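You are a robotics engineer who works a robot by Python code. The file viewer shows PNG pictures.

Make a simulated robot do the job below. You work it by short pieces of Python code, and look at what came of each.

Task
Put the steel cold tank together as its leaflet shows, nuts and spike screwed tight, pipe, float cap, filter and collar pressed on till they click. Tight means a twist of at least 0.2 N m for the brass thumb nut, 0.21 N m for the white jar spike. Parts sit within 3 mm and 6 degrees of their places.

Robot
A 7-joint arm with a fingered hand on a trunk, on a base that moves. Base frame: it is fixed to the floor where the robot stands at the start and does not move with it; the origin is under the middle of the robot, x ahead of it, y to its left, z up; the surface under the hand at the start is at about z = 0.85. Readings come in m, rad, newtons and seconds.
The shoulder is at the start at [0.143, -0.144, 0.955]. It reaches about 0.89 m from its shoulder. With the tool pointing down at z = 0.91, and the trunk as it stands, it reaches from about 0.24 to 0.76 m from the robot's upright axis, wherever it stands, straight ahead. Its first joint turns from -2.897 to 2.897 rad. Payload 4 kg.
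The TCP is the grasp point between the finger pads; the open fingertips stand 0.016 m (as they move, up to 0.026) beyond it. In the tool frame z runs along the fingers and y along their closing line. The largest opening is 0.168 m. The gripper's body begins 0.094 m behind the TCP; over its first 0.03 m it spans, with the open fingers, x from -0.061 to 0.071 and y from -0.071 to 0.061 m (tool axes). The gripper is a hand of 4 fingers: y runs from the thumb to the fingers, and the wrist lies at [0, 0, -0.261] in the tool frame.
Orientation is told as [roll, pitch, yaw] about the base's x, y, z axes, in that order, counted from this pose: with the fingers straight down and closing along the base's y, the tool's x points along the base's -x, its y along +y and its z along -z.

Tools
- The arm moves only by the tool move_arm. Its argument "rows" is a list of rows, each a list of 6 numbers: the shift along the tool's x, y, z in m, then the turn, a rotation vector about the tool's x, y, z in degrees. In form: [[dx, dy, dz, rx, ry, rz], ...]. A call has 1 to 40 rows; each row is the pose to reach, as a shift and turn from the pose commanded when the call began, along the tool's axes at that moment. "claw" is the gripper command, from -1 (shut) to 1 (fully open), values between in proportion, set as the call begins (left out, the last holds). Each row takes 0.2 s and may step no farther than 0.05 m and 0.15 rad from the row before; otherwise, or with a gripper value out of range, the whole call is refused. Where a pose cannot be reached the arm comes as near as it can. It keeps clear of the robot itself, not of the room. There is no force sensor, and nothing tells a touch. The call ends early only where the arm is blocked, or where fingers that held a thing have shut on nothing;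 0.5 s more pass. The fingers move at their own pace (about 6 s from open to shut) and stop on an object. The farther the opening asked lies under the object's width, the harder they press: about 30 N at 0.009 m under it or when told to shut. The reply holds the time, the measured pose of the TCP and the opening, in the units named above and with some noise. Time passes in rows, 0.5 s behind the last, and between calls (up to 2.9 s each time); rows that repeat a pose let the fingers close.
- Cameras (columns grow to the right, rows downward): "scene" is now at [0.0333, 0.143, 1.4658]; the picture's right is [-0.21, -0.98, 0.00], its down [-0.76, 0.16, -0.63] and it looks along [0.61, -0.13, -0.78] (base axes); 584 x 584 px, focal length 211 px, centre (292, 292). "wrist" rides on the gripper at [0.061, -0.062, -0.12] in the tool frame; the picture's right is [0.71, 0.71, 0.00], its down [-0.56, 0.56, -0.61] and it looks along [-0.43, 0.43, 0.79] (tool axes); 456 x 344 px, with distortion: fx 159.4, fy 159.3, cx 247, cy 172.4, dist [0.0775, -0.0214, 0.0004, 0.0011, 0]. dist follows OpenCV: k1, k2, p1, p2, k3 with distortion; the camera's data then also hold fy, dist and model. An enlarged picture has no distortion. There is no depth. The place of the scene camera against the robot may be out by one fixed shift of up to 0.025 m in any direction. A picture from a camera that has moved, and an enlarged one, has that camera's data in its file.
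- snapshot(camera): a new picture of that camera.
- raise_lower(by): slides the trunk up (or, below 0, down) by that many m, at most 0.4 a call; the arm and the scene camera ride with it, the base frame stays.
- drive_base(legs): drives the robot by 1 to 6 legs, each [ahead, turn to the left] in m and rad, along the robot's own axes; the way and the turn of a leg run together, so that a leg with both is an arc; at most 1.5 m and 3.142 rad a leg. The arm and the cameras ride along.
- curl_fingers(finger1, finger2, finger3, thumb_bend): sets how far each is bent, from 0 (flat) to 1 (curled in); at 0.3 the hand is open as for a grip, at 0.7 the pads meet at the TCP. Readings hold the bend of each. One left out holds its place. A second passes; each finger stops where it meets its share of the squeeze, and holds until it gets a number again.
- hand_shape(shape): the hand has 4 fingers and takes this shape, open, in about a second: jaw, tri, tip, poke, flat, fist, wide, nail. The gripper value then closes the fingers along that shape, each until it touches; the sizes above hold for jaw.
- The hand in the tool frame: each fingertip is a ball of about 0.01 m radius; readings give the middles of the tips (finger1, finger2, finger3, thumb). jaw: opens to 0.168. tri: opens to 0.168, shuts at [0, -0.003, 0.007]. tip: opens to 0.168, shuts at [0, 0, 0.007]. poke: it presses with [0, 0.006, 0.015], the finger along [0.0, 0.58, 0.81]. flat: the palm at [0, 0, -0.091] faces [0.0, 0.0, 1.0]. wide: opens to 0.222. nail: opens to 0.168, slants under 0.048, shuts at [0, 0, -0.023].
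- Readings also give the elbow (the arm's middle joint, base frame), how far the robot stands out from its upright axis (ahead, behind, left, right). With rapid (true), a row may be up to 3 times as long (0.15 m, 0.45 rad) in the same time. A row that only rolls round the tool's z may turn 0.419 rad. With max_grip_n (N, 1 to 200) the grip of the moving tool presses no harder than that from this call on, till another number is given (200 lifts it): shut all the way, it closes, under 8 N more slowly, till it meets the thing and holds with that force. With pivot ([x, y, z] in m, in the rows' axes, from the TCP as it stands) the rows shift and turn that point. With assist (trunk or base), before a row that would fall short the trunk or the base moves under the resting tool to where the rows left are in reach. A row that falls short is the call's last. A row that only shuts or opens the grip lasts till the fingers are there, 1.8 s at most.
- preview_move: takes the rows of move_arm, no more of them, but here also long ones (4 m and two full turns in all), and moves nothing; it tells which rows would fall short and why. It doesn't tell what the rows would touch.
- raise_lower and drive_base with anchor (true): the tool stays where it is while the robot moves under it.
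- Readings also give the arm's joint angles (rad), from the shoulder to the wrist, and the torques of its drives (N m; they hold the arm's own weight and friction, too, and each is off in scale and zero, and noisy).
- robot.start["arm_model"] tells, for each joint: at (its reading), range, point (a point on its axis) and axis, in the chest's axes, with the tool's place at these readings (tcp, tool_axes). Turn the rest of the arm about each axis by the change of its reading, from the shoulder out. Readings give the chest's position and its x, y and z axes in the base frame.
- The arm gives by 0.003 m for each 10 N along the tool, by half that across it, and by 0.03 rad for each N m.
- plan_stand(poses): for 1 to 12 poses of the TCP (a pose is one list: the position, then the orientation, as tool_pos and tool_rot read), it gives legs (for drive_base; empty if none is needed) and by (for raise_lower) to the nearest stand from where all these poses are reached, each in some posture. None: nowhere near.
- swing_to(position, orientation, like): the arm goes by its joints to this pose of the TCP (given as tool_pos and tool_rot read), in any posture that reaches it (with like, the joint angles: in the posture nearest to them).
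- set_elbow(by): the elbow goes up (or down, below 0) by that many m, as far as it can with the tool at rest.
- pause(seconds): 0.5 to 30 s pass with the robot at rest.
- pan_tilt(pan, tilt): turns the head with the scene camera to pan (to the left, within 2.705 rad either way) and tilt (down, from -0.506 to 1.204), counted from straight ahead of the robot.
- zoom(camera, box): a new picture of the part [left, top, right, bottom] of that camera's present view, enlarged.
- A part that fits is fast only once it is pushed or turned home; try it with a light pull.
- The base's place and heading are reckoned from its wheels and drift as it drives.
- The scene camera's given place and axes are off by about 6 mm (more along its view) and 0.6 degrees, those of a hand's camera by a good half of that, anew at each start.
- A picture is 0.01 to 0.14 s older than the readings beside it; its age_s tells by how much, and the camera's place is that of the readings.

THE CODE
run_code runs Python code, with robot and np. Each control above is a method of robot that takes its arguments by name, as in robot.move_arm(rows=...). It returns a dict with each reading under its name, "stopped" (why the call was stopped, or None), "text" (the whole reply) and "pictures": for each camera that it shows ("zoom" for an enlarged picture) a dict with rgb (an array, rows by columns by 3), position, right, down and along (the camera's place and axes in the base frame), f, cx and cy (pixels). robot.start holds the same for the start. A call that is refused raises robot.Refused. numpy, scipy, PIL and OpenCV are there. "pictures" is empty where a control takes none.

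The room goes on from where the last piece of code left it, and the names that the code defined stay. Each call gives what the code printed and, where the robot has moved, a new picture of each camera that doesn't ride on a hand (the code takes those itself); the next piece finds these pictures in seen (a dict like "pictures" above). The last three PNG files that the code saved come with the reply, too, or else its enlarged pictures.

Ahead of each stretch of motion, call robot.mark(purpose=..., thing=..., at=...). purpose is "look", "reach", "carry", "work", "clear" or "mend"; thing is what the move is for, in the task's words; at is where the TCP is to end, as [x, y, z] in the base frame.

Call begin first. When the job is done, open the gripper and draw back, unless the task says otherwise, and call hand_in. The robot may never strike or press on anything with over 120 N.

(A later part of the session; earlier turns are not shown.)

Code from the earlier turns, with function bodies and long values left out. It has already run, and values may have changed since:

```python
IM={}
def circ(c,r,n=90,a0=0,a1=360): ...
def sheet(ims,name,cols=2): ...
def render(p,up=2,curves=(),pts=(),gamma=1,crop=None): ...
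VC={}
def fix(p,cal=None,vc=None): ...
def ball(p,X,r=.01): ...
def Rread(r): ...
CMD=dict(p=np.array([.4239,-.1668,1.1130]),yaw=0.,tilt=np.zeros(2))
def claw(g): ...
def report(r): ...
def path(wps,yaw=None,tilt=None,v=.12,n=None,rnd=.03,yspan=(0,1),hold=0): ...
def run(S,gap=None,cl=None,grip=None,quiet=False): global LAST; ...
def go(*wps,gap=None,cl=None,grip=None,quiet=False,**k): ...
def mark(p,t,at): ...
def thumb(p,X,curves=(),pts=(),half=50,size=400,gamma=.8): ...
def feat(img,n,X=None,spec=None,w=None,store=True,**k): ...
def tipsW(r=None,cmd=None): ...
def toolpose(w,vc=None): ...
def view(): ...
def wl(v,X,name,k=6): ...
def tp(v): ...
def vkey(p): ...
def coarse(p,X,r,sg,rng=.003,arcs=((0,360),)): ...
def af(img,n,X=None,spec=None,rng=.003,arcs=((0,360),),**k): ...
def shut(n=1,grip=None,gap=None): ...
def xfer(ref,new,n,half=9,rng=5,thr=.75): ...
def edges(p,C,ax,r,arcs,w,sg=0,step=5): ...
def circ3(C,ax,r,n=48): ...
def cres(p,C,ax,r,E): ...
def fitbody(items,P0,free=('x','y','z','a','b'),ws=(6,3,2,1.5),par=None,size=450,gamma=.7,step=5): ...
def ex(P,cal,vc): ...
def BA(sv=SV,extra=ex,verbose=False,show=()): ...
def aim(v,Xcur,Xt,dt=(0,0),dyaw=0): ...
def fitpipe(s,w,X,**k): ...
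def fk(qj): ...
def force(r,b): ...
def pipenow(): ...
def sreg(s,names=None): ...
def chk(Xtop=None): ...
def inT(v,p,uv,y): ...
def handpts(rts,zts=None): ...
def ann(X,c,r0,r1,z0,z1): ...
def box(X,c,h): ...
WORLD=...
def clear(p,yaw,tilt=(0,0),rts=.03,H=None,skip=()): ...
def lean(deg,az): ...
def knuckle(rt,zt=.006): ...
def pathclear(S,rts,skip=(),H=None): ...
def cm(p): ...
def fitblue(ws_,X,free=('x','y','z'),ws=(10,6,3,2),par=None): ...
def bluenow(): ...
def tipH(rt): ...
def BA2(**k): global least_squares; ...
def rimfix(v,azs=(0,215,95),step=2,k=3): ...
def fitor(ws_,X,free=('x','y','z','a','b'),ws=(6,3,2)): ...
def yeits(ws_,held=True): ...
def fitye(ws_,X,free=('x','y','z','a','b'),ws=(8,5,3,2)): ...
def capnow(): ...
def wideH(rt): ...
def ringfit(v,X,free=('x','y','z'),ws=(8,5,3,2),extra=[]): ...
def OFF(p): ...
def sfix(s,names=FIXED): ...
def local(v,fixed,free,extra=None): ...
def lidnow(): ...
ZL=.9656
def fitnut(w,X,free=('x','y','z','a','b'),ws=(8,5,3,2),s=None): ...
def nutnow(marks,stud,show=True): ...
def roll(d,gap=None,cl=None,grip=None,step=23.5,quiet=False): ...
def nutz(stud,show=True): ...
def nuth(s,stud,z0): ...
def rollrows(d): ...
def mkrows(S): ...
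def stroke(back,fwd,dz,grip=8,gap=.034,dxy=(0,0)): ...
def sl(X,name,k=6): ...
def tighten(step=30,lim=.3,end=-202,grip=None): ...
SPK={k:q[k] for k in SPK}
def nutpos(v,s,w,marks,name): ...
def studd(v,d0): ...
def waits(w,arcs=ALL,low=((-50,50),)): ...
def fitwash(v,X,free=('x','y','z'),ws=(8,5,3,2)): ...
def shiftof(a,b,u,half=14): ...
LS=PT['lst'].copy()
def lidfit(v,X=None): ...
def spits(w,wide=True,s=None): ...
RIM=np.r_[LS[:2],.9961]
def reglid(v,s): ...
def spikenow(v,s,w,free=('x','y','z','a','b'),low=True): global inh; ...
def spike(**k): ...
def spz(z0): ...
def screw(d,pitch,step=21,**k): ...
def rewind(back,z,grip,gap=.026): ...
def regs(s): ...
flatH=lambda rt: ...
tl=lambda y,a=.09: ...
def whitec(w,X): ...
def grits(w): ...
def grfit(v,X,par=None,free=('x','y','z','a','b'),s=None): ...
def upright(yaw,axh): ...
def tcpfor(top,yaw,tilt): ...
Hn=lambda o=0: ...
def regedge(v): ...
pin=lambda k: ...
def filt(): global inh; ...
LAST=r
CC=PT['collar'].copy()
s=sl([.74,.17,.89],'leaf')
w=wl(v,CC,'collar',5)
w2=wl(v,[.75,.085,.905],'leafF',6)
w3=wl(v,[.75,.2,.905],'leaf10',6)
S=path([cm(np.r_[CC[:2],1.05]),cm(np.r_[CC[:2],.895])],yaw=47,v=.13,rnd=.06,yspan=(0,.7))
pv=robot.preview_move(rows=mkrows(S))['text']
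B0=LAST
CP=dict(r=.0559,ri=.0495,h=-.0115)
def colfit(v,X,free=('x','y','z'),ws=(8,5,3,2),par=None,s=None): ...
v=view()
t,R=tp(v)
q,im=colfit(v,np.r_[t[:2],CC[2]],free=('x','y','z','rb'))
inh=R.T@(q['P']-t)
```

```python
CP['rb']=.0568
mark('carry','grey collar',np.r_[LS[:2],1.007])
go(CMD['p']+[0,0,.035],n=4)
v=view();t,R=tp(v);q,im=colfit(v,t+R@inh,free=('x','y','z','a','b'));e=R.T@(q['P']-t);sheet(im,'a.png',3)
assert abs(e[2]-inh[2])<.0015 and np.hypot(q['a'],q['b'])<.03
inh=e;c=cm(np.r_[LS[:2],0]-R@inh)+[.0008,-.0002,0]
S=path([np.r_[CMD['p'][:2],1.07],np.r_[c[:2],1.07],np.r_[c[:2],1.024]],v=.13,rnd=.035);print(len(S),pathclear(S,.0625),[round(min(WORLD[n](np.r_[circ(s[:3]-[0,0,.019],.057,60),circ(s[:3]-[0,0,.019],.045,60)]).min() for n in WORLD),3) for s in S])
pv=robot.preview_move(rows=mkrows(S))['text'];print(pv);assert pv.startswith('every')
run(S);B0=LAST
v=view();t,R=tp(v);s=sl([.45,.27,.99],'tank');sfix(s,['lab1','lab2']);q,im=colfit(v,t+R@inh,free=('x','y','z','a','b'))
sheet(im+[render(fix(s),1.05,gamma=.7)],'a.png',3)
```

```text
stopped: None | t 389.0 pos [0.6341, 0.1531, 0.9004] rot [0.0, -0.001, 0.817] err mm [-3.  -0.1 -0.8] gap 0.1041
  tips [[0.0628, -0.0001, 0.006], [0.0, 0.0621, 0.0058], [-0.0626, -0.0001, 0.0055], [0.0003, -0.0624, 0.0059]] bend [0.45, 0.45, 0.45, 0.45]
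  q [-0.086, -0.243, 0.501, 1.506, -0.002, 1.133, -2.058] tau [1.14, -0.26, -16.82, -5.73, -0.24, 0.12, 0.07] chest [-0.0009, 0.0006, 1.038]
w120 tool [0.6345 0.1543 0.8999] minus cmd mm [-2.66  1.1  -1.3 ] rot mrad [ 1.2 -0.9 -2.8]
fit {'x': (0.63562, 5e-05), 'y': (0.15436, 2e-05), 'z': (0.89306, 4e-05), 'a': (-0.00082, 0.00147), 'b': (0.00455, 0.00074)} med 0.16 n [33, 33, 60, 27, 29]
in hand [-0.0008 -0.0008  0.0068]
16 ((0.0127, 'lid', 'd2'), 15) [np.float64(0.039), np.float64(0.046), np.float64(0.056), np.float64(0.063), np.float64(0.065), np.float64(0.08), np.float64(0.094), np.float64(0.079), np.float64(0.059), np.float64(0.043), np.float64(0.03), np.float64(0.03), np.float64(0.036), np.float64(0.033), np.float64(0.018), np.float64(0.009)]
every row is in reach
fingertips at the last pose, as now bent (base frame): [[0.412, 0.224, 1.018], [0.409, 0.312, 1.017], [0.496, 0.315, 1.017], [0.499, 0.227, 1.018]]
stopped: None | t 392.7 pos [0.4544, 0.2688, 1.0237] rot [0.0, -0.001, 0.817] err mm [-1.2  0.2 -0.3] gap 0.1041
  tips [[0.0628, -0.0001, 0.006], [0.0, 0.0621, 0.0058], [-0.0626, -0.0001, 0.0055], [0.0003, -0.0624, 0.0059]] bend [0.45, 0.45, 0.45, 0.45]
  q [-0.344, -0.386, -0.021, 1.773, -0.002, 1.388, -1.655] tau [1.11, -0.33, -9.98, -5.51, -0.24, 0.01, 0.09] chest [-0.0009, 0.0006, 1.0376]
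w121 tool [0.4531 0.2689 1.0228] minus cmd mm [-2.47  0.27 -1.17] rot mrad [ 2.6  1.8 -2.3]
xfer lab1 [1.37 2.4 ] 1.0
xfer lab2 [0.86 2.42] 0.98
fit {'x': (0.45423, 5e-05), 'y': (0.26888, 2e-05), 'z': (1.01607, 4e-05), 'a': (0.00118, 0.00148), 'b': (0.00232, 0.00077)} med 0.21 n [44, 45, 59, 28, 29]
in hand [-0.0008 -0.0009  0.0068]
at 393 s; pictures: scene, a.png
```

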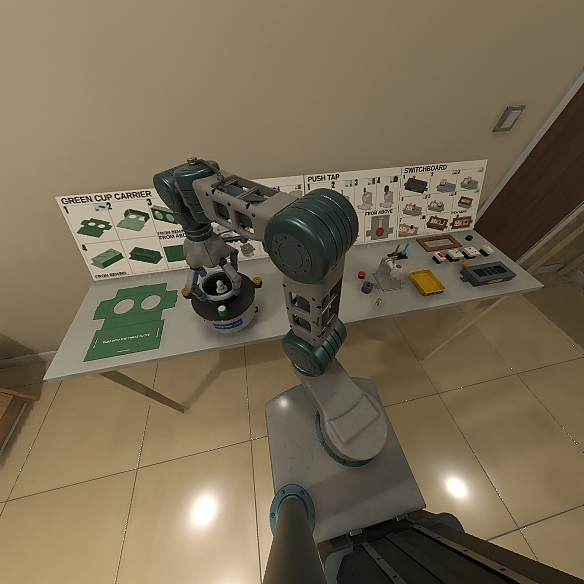

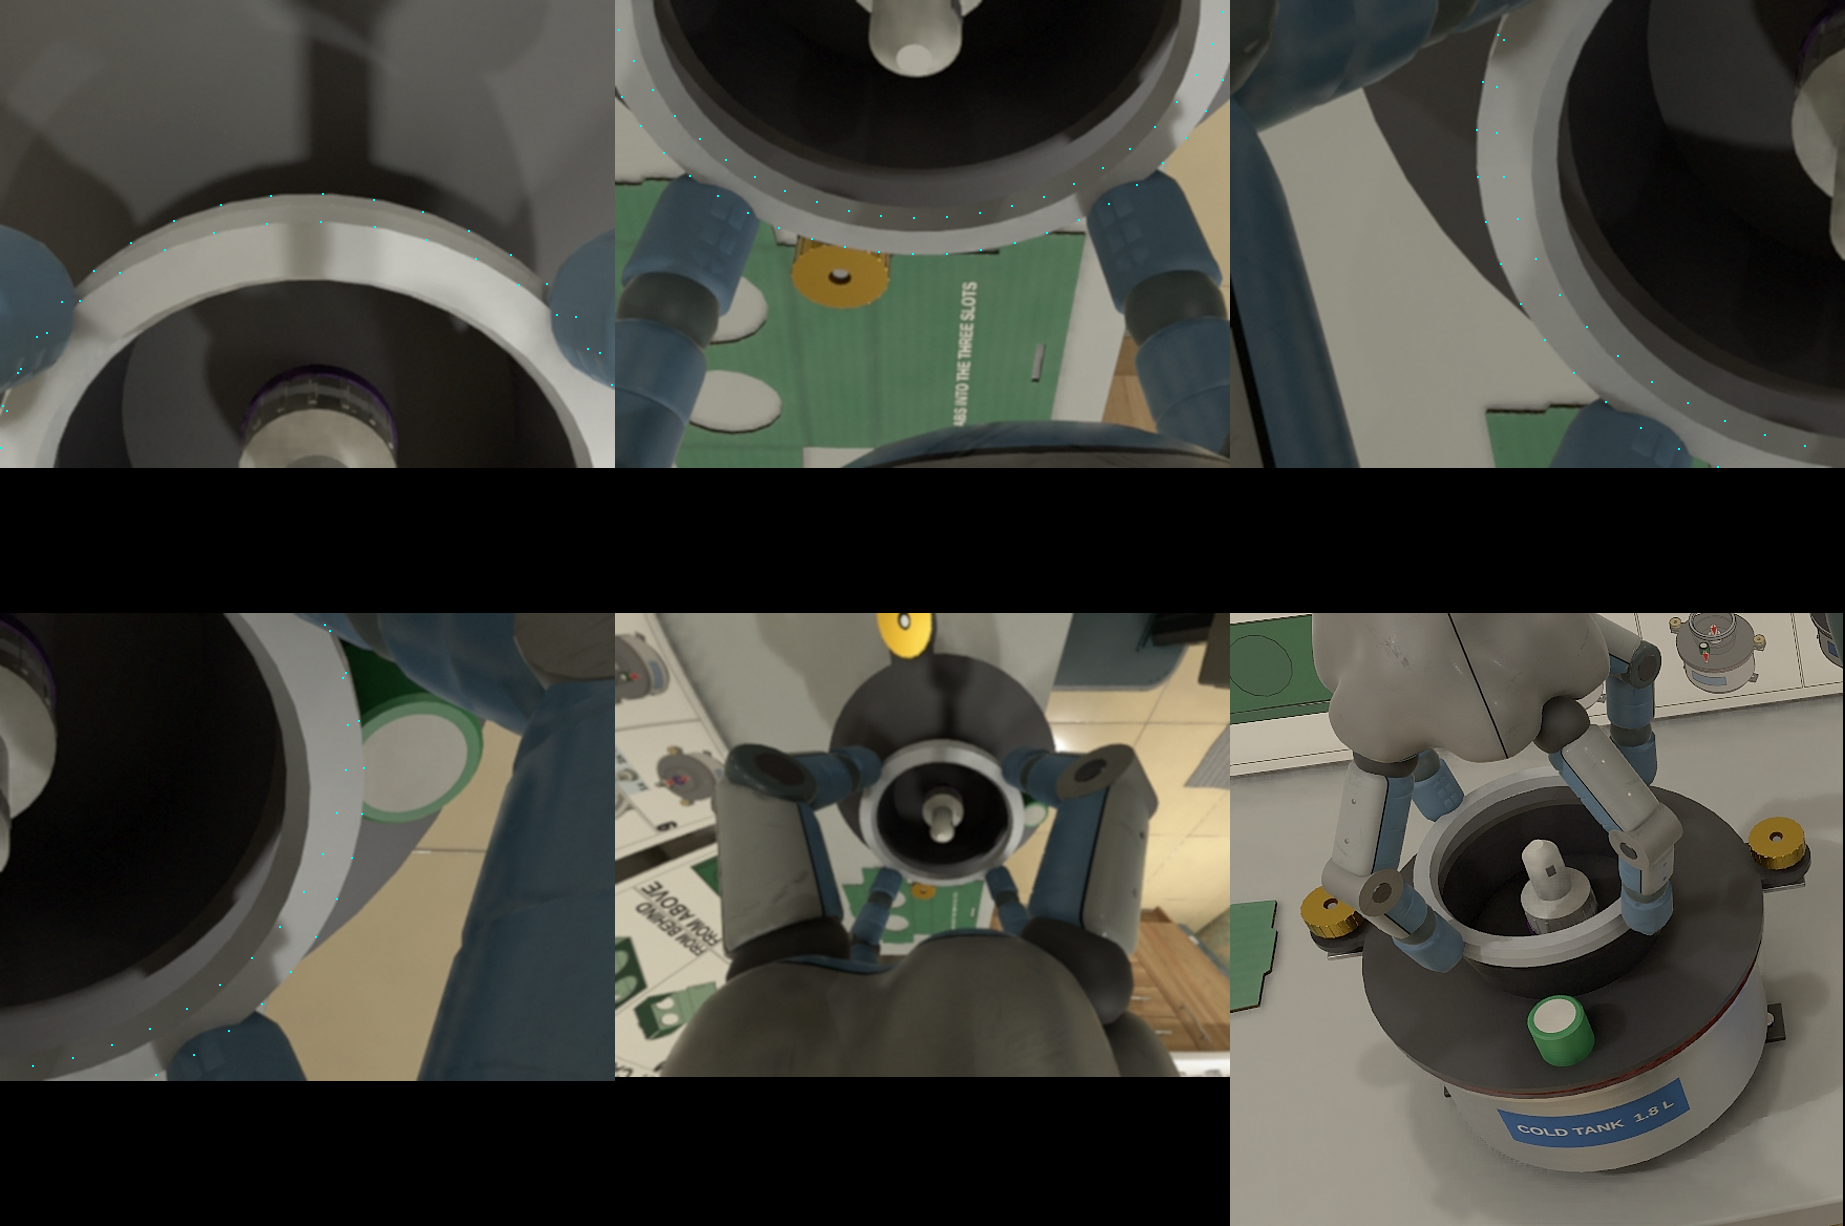

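```python
SPT=np.r_[LS[:2],.9865]
def collar(v=None,s=None,rim=True):
    global inh
    if v is None:v=view();s=sl([.45,.27,.99],'tank');sfix(s,['lab1','lab2'])
    w=wl(v,SPT+[0,0,.012],'spike');w2=wl(v,np.r_[LS[0],LS[1]-.02,.985],'lid',2)
    its=[(w,'t','rt',((-140,140),),0),(w,0,'r',((-110,110),),0),(w2,ZL-.9865,.0945,((-65,-28),(10,65)),0)]
    qs,i1=fitbody(its,SPT+[-.001,0,0],free=('x','y','z'),par=SPK,ws=(12,8,4,3,2),step=3,size=450);k=vkey(IM[v]);VC[k]=VC.get(k,np.zeros(6))+np.r_[SPT-qs['P'],0,0,0]
    qs,i2=fitbody([(s,'t','rt',((110,250),),0),(s,0,'r',((-110,110),),0)],SPT,free=('x','y'),par=SPK,ws=(3,2),step=3,size=450);k=vkey(IM[s]);VC[k]=VC.get(k,np.zeros(6))+np.r_[SPT-qs['P'],0,0,0]
    t,R=tp(v);q,im=colfit(v,t+R@inh,free=('x','y','z','a','b'));inh=R.T@(q['P']-t)
    q2,_=colfit(v,q['P'],free=('x','y','z','a','b'),s=s,ws=(3,2))
    q3,i3=fitbody([(s,0,'r',((-25,25),(150,185),(-100,-80)),0)],q['P'],free=('x','y'),par={**CP,'a':q['a'],'b':q['b']},ws=(3,2),step=2,size=900)
    print('collar top - rim mm: wrist',np.round((q['P']-RIM)*1e3,2),'both',np.round((q2['P']-RIM)*1e3,2),'scene',np.round((q3['P']-RIM)*1e3,2),'tilt',np.round(q2['ax'][:2],4))
    sheet(i3+[render(fix(w2),2,gamma=.8)]+i1,'a.png',2);return q2
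q=collar(v,s)
```

```text
fit {'x': (0.45454, 1e-05), 'y': (0.26954, 6e-05), 'z': (0.98669, 9e-05)} med 0.23 n [94, 72, 25]
fit {'x': (0.45527, 4e-05), 'y': (0.2685, 4e-05)} med 0.15 n [47, 73]
w121 tool [0.4541 0.2681 1.0226] minus cmd mm [-1.49 -0.52 -1.35] rot mrad [ 2.6  1.8 -2.3]
fit {'x': (0.4552, 5e-05), 'y': (0.26809, 2e-05), 'z': (1.01588, 4e-05), 'a': (0.00106, 0.00147), 'b': (0.00231, 0.00077)} med 0.21 n [45, 45, 59, 28, 29]
in hand [-0.0008 -0.0009  0.0068]
fit {'x': (0.45505, 2e-05), 'y': (0.26815, 2e-05), 'z': (1.01573, 3e-05), 'a': (-0.00257, 0.00058), 'b': (0.0003, 0.00063)} med 0.23 n [45, 45, 60, 28, 29, 105]
in hand [-0.0007 -0.0007  0.0069]
fit {'x': (0.45477, 7e-05), 'y': (0.26799, 0.00011)} med 0.29 n [47]
collar top - rim mm: wrist [-0.31 -0.66 19.78] both [-0.46 -0.61 19.63] scene [-0.75 -0.76 19.78] tilt [-0.0026  0.0003]
at 393 s; pictures: a.png
```

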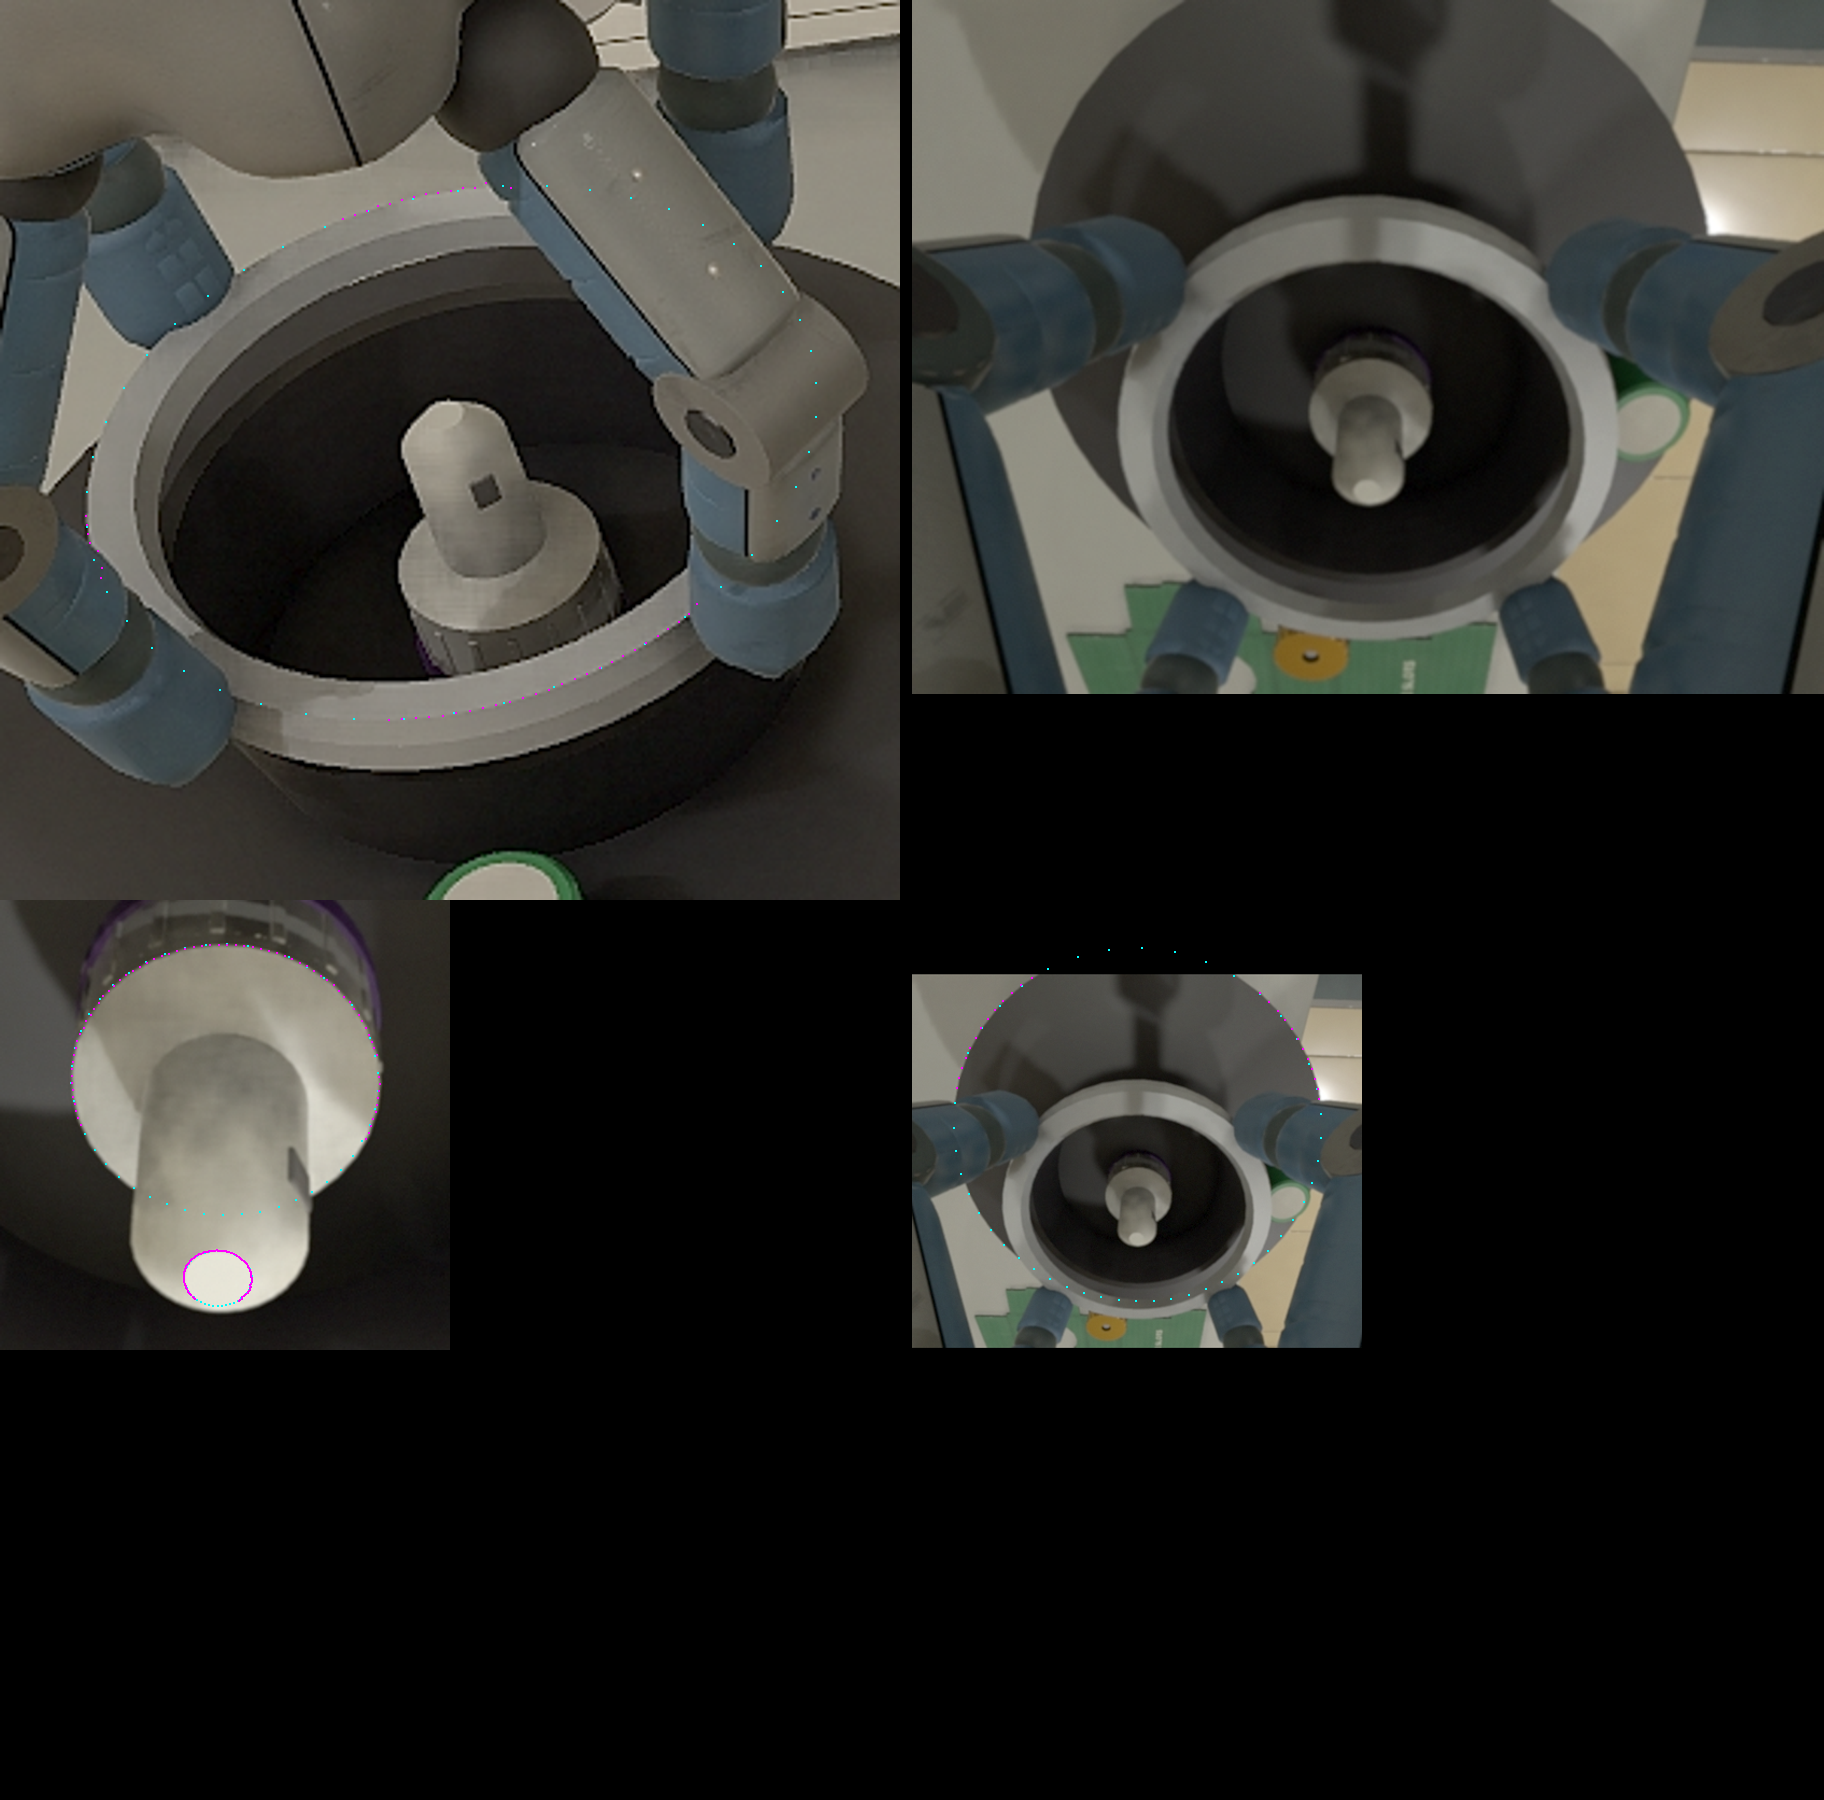

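```python
mark('carry','grey collar',np.r_[LS[:2],1.008])
c=CMD['p']+[.0006,.0008,0]
go(c-[0,0,.005],c-[0,0,.011],n=5,rnd=.002);force(LAST,B0)
q=collar()
```

```text
stopped: None | t 394.2 pos [0.4556, 0.2695, 1.0122] rot [0.0, -0.001, 0.817] err mm [-0.6  0.1 -0.8] gap 0.1041
  tips [[0.0628, -0.0001, 0.006], [0.0, 0.0621, 0.0058], [-0.0626, -0.0001, 0.0055], [0.0003, -0.0624, 0.0059]] bend [0.45, 0.45, 0.45, 0.45]
  q [-0.342, -0.391, -0.014, 1.801, -0.002, 1.353, -1.653] tau [0.74, -0.17, -9.62, -5.96, -0.15, 0.07, 0.06] chest [-0.0009, 0.0007, 1.0376]
  force by the hand N [ 0.1 -0.3  0.7] twist -0.03
xfer lab1 [1.49 2.38] 1.0
xfer lab2 [1.03 2.4 ] 0.98
fit {'x': (0.45521, 1e-05), 'y': (0.26953, 6e-05), 'z': (0.986, 9e-05)} med 0.22 n [80, 72, 22]
fit {'x': (0.45509, 4e-05), 'y': (0.26845, 4e-05)} med 0.12 n [47, 74]
w122 tool [0.4546 0.2692 1.0125] minus cmd mm [-1.56 -0.23 -0.49] rot mrad [ 2.3  0.7 -4.2]
fit {'x': (0.45569, 5e-05), 'y': (0.26916, 2e-05), 'z': (1.00575, 4e-05), 'a': (-0.0019, 0.00148), 'b': (0.00215, 0.00076)} med 0.2 n [43, 45, 57, 29, 29]
in hand [-0.0007 -0.0008  0.0068]
fit {'x': (0.4556, 2e-05), 'y': (0.26919, 2e-05), 'z': (1.00566, 4e-05), 'a': (-0.00441, 0.00064), 'b': (0.00094, 0.00069)} med 0.24 n [43, 45, 58, 29, 28, 101]
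in hand [-0.0007 -0.0007  0.0068]
fit {'x': (0.45538, 6e-05), 'y': (0.26913, 0.00012)} med 0.18 n [46]
collar top - rim mm: wrist [0.17 0.41 9.65] both [0.08 0.44 9.56] scene [-0.13  0.38  9.65] tilt [-0.0044  0.0009]
at 394 s; pictures: scene, a.png
```

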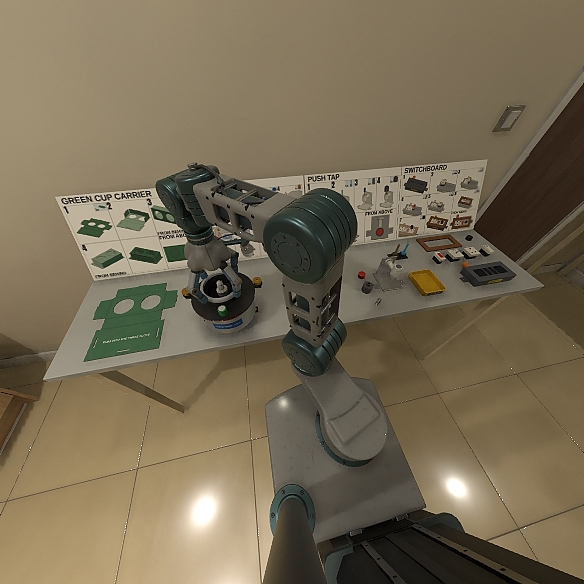

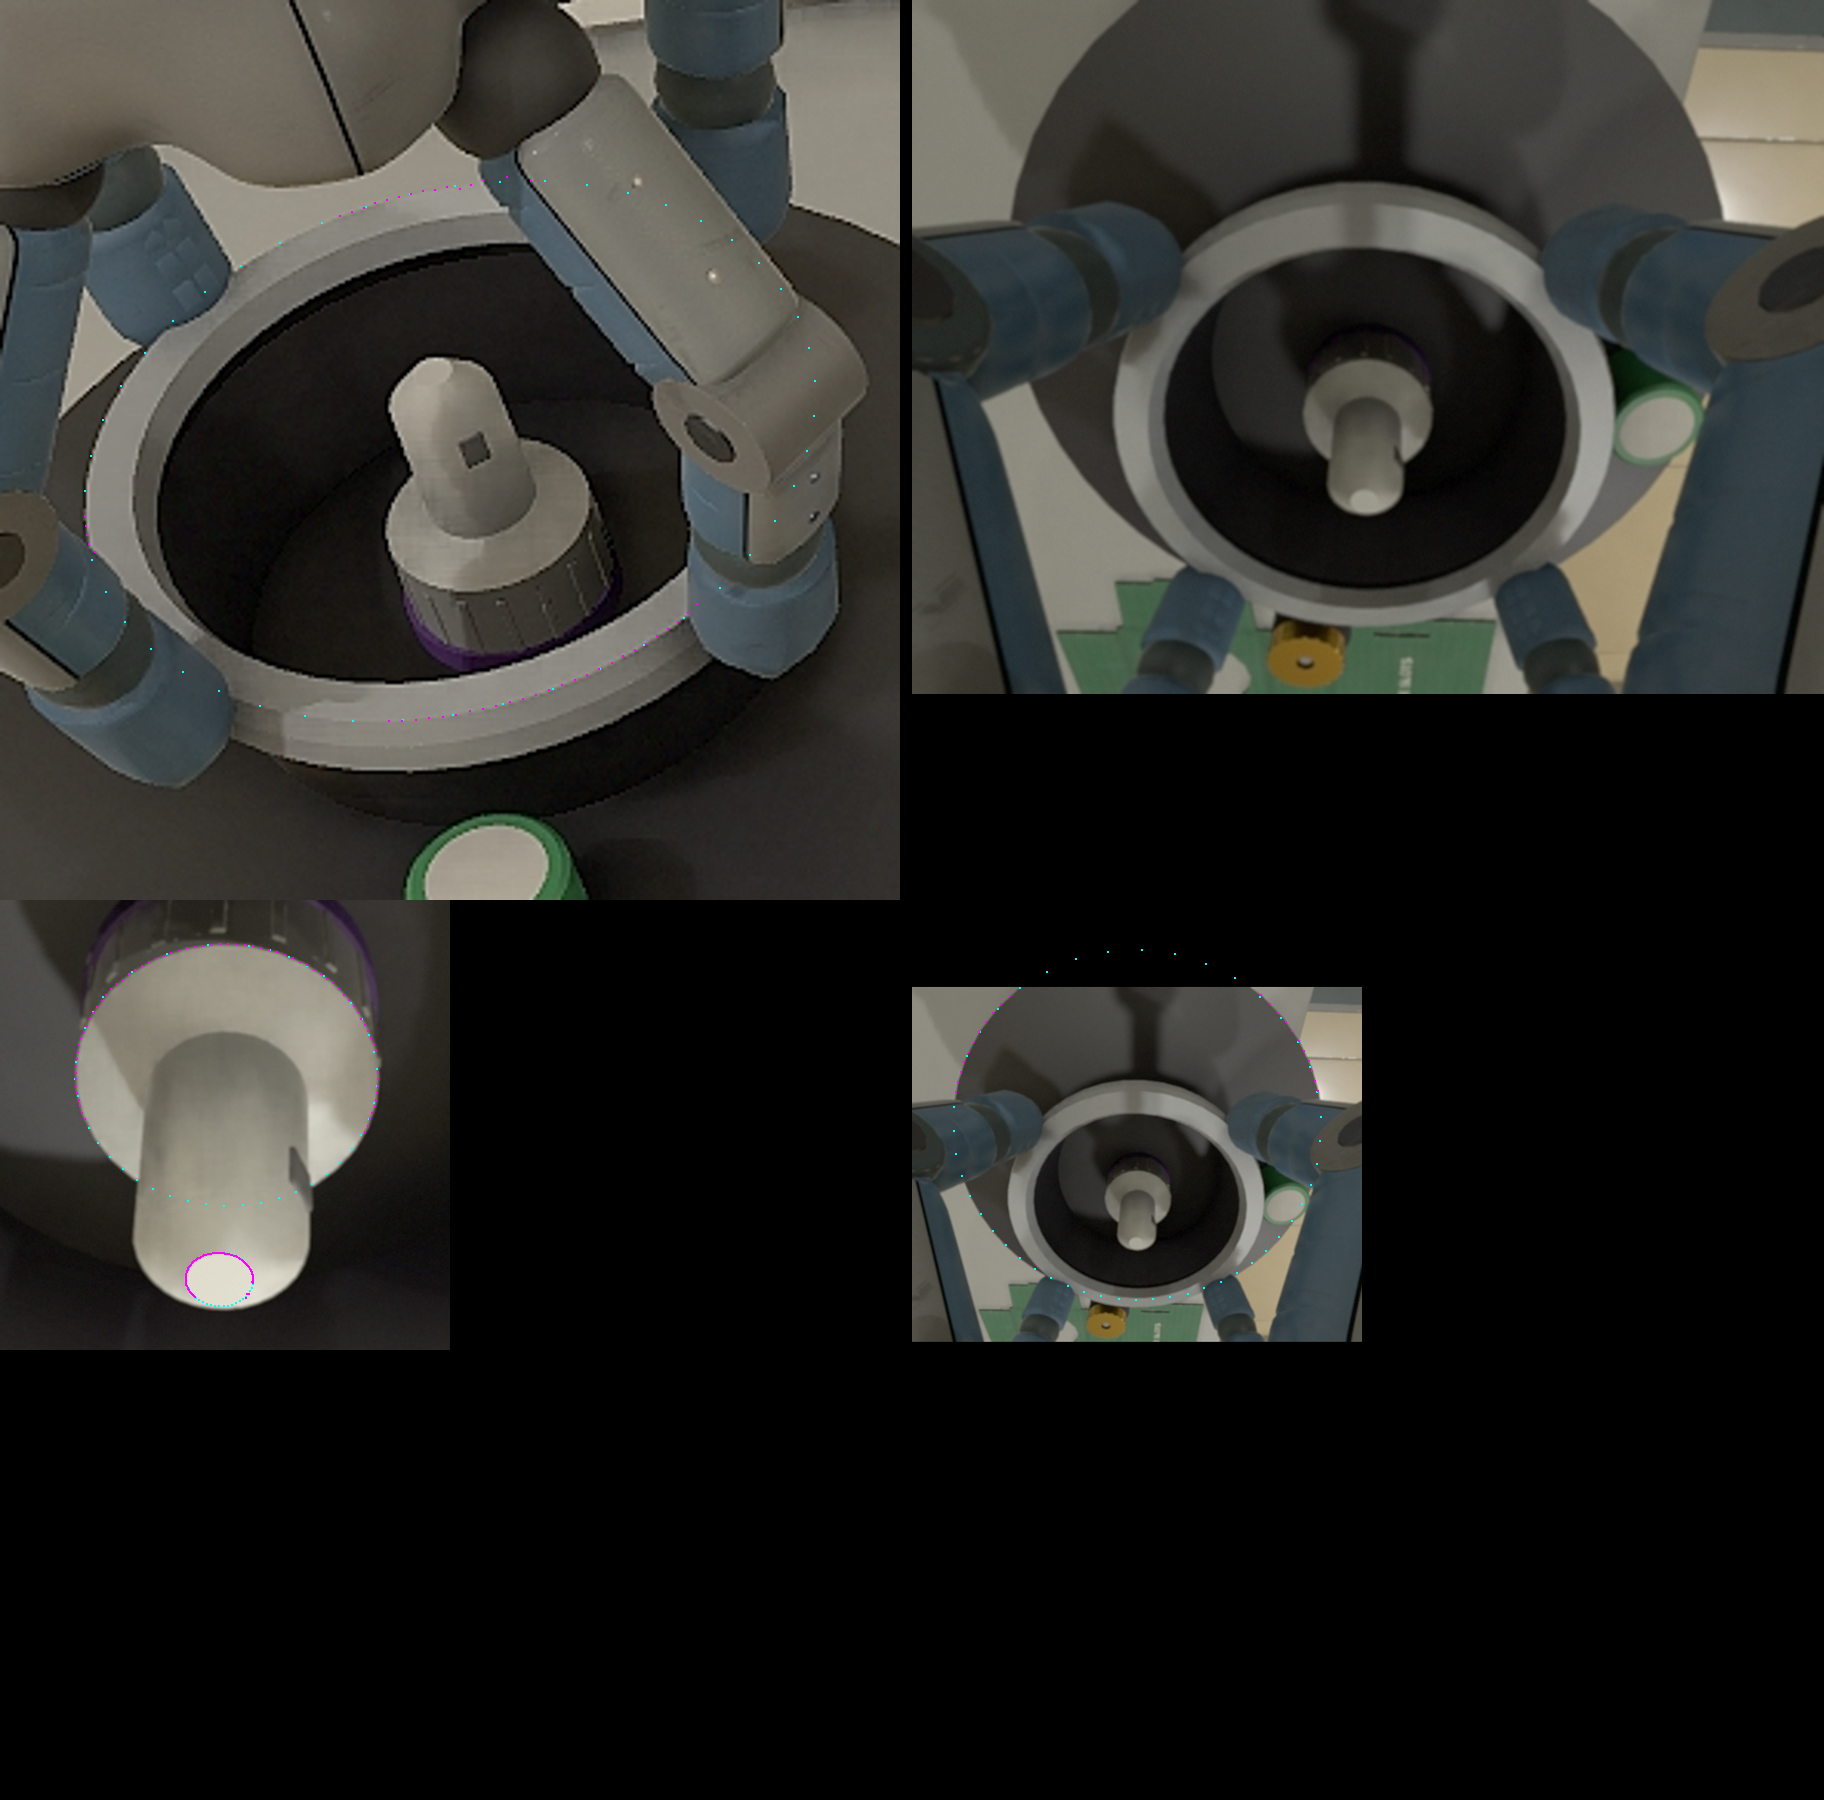

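```python
B0=LAST
mark('work','grey collar',np.r_[LS[:2],1.008])
go(CMD['p']+[0,-.0003,-.007],n=4);force(LAST,B0)
q=collar();z1=q['z']
if np.hypot(q['a'],q['b'])<.02:
    go(CMD['p']+[0,0,-.0055],n=4);force(LAST,B0)
    q=collar();print('moved mm',(q['z']-z1)*1e3)
```

```text
stopped: None | t 395.5 pos [0.4544, 0.2701, 1.0079] rot [0.002, -0.001, 0.817] err mm [-1.8  1.   1.9] gap 0.1042
  tips [[0.0628, -0.0001, 0.006], [0.0, 0.0621, 0.0058], [-0.0626, -0.0001, 0.0055], [0.0003, -0.0624, 0.0059]] bend [0.45, 0.45, 0.45, 0.45]
  q [-0.34, -0.391, -0.012, 1.817, -0.005, 1.335, -1.651] tau [0.39, -0.4, -7.27, -4.45, -0.26, -0.08, 0.08] chest [-0.0012, 0.0004, 1.0376]
  force by the hand N [-0.1  1.  -6.4] twist 0.02
xfer lab1 [1.13 2.38] 0.99
xfer lab2 [0.5  2.37] 1.0
fit {'x': (0.45598, 1e-05), 'y': (0.27002, 5e-05), 'z': (0.98621, 8e-05)} med 0.15 n [78, 73, 23]
fit {'x': (0.45528, 4e-05), 'y': (0.26856, 4e-05)} med 0.16 n [47, 73]
w123 tool [0.4543 0.2686 1.0075] minus cmd mm [-1.83 -0.5   1.48] rot mrad [ 3.4 -1.4 -3.7]
fit {'x': (0.45546, 5e-05), 'y': (0.26859, 2e-05), 'z': (1.00105, 4e-05), 'a': (-0.00233, 0.00148), 'b': (5e-05, 0.00079)} med 0.21 n [43, 45, 55, 29, 29]
in hand [-0.0007 -0.0009  0.0064]
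fit {'x': (0.45541, 2e-05), 'y': (0.26859, 2e-05), 'z': (1.00106, 4e-05), 'a': (-0.00335, 0.00069), 'b': (9e-05, 0.00074)} med 0.25 n [43, 45, 57, 29, 29, 109]
in hand [-0.0007 -0.0008  0.0064]
fit {'x': (0.45538, 7e-05), 'y': (0.26866, 0.00012)} med 0.3 n [49]
collar top - rim mm: wrist [-0.06 -0.17  4.95] both [-0.11 -0.16  4.96] scene [-0.13 -0.09  4.95] tilt [-0.0034  0.0001]
stopped: None | t 396.9 pos [0.4545, 0.2684, 1.0074] rot [0.0, -0.006, 0.817] err mm [-1.7 -0.7  6.9] gap 0.1042
  tips [[0.0628, -0.0001, 0.006], [0.0, 0.0621, 0.0058], [-0.0626, -0.0001, 0.0055], [0.0003, -0.0624, 0.0059]] bend [0.45, 0.45, 0.45, 0.45]
  q [-0.339, -0.393, -0.012, 1.819, -0.005, 1.33, -1.651] tau [0.25, -0.47, -3.06, -1.89, -0.12, 0.07, 0.05] chest [-0.0016, 0.0002, 1.0376]
  force by the hand N [ -0.    0.4 -16.5] twist -0.01
xfer lab1 [1.15 2.22] 0.96
xfer lab2 [0.19 2.17] 0.97
fit {'x': (0.45528, 1e-05), 'y': (0.26905, 6e-05), 'z': (0.98671, 9e-05)} med 0.24 n [79, 73, 22]
fit {'x': (0.45536, 4e-05), 'y': (0.26858, 4e-05)} med 0.16 n [47, 74]
w124 tool [0.4543 0.2686 1.0069] minus cmd mm [-1.89 -0.5   6.41] rot mrad [ 3.6 -1.2 -4.4]
fit {'x': (0.45546, 5e-05), 'y': (0.26862, 2e-05), 'z': (1.00105, 4e-05), 'a': (5e-05, 0.00149), 'b': (0.00123, 0.00077)} med 0.2 n [43, 45, 58, 29, 28]
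in hand [-0.0008 -0.0009  0.0059]
fit {'x': (0.4554, 2e-05), 'y': (0.26861, 2e-05), 'z': (1.00103, 4e-05), 'a': (-0.00188, 0.00065), 'b': (0.00068, 0.0007)} med 0.21 n [43, 45, 57, 29, 29, 102]
in hand [-0.0008 -0.0008  0.0059]
fit {'x': (0.45526, 6e-05), 'y': (0.26857, 0.0001)} med 0.24 n [49]
collar top - rim mm: wrist [-0.06 -0.14  4.95] both [-0.11 -0.14  4.93] scene [-0.25 -0.18  4.95] tilt [-0.0019  0.0007]
moved mm -0.02906289462556444
at 397 s; pictures: scene, a.png
```

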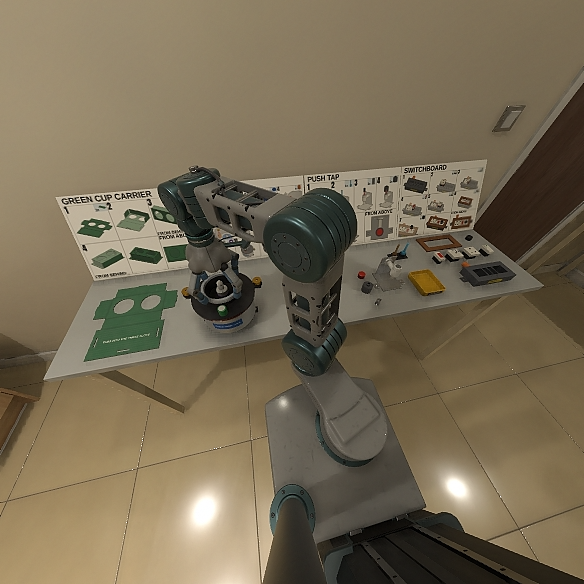

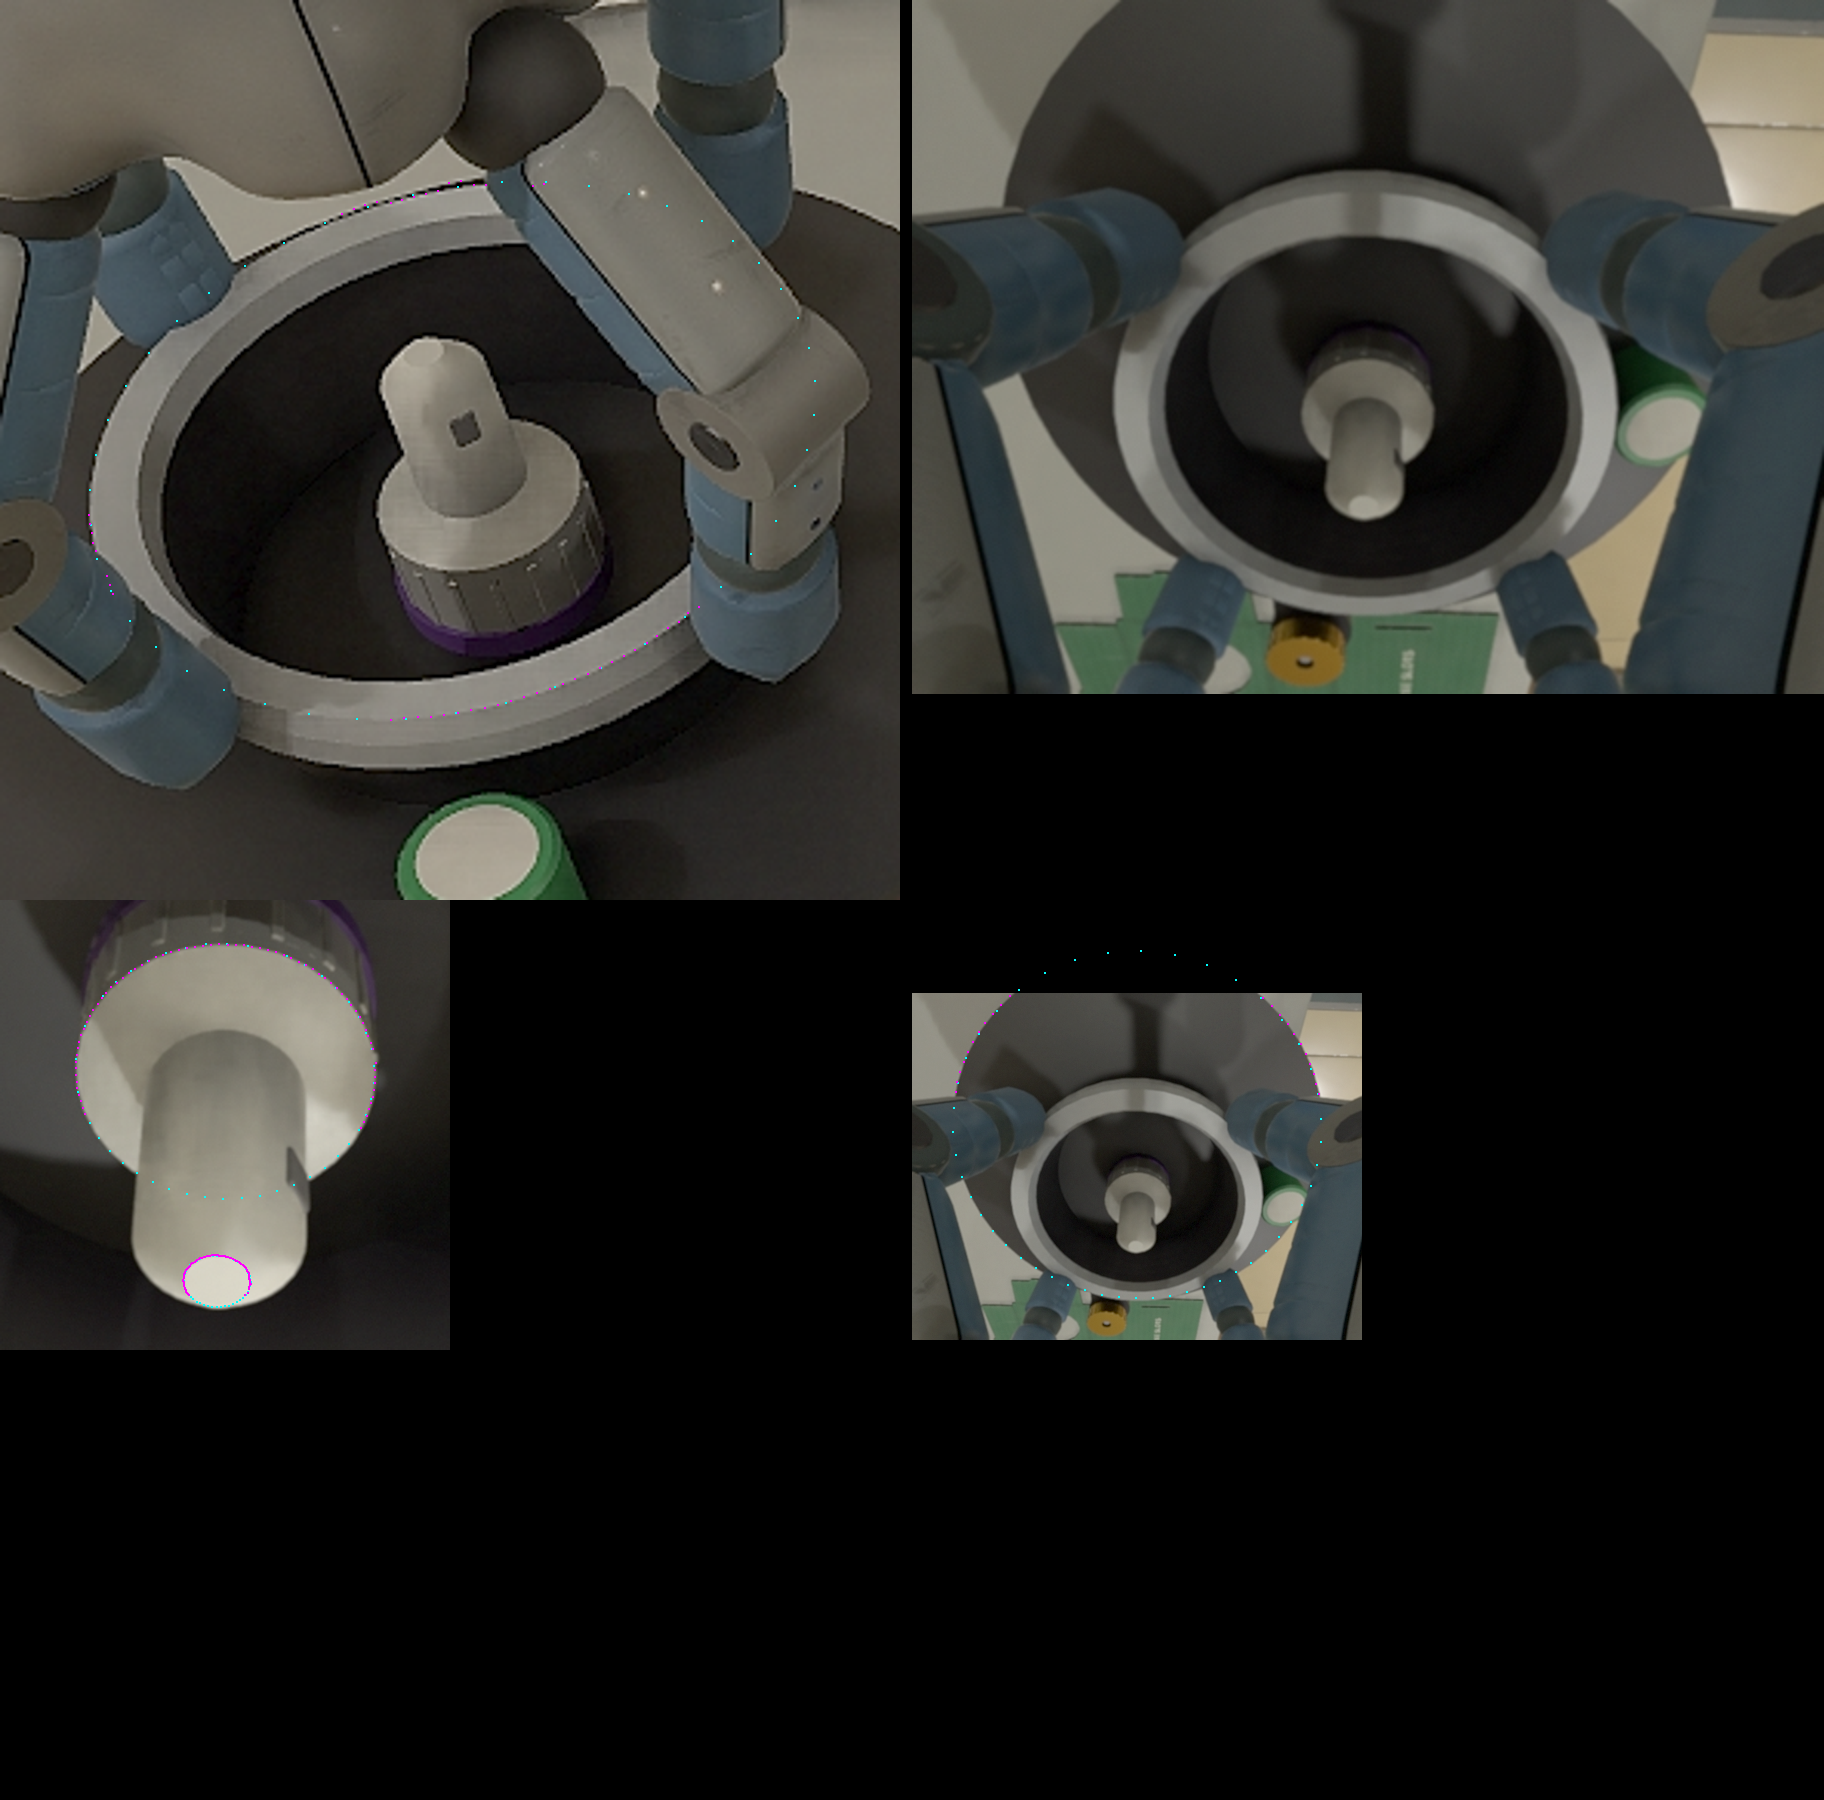

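```python
mark('work','grey collar',np.r_[LS[:2],1.0097])
go(np.r_[CMD['p'][:2],1.0097],n=4);force(LAST,B0)
q=collar();print('moved mm',(q['z']-z1)*1e3)
```

```text
stopped: None | t 398.2 pos [0.4536, 0.2702, 1.0071] rot [0.003, 0.001, 0.818] err mm [-2.6  1.1 -2.6] gap 0.1041
  tips [[0.0628, -0.0001, 0.006], [0.0, 0.0621, 0.0058], [-0.0626, -0.0001, 0.0055], [0.0003, -0.0624, 0.0059]] bend [0.45, 0.45, 0.45, 0.45]
  q [-0.339, -0.393, -0.012, 1.815, -0.005, 1.339, -1.651] tau [0.73, -0.35, -11.06, -6.17, -0.16, -0.07, 0.07] chest [-0.0008, 0.0007, 1.0375]
  force by the hand N [0.2 0.4 1.8] twist 0.01
xfer lab1 [1.42 2.38] 1.0
xfer lab2 [0.98 2.38] 0.98
fit {'x': (0.45511, 1e-05), 'y': (0.26934, 5e-05), 'z': (0.98684, 8e-05)} med 0.16 n [82, 73, 23]
fit {'x': (0.45533, 4e-05), 'y': (0.26855, 4e-05)} med 0.15 n [47, 73]
w125 tool [0.4543 0.2686 1.008 ] minus cmd mm [-1.84 -0.54 -1.67] rot mrad [ 3.2 -0.5 -4. ]
fit {'x': (0.45544, 5e-05), 'y': (0.26855, 2e-05), 'z': (1.00113, 4e-05), 'a': (-0.00195, 0.00151), 'b': (-0.00095, 0.00084)} med 0.22 n [44, 45, 53, 29, 29]
in hand [-0.0007 -0.0008  0.0069]
fit {'x': (0.45537, 2e-05), 'y': (0.26856, 2e-05), 'z': (1.00114, 4e-05), 'a': (-0.00441, 0.00069), 'b': (-0.00107, 0.00075)} med 0.26 n [45, 45, 54, 29, 28, 104]
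in hand [-0.0007 -0.0008  0.0069]
fit {'x': (0.45528, 6e-05), 'y': (0.26857, 0.0001)} med 0.19 n [51]
collar top - rim mm: wrist [-0.07 -0.21  5.03] both [-0.14 -0.19  5.04] scene [-0.23 -0.19  5.03] tilt [-0.0044 -0.0011]
moved mm 0.07997779269541816
at 398 s; pictures: scene, a.png
```

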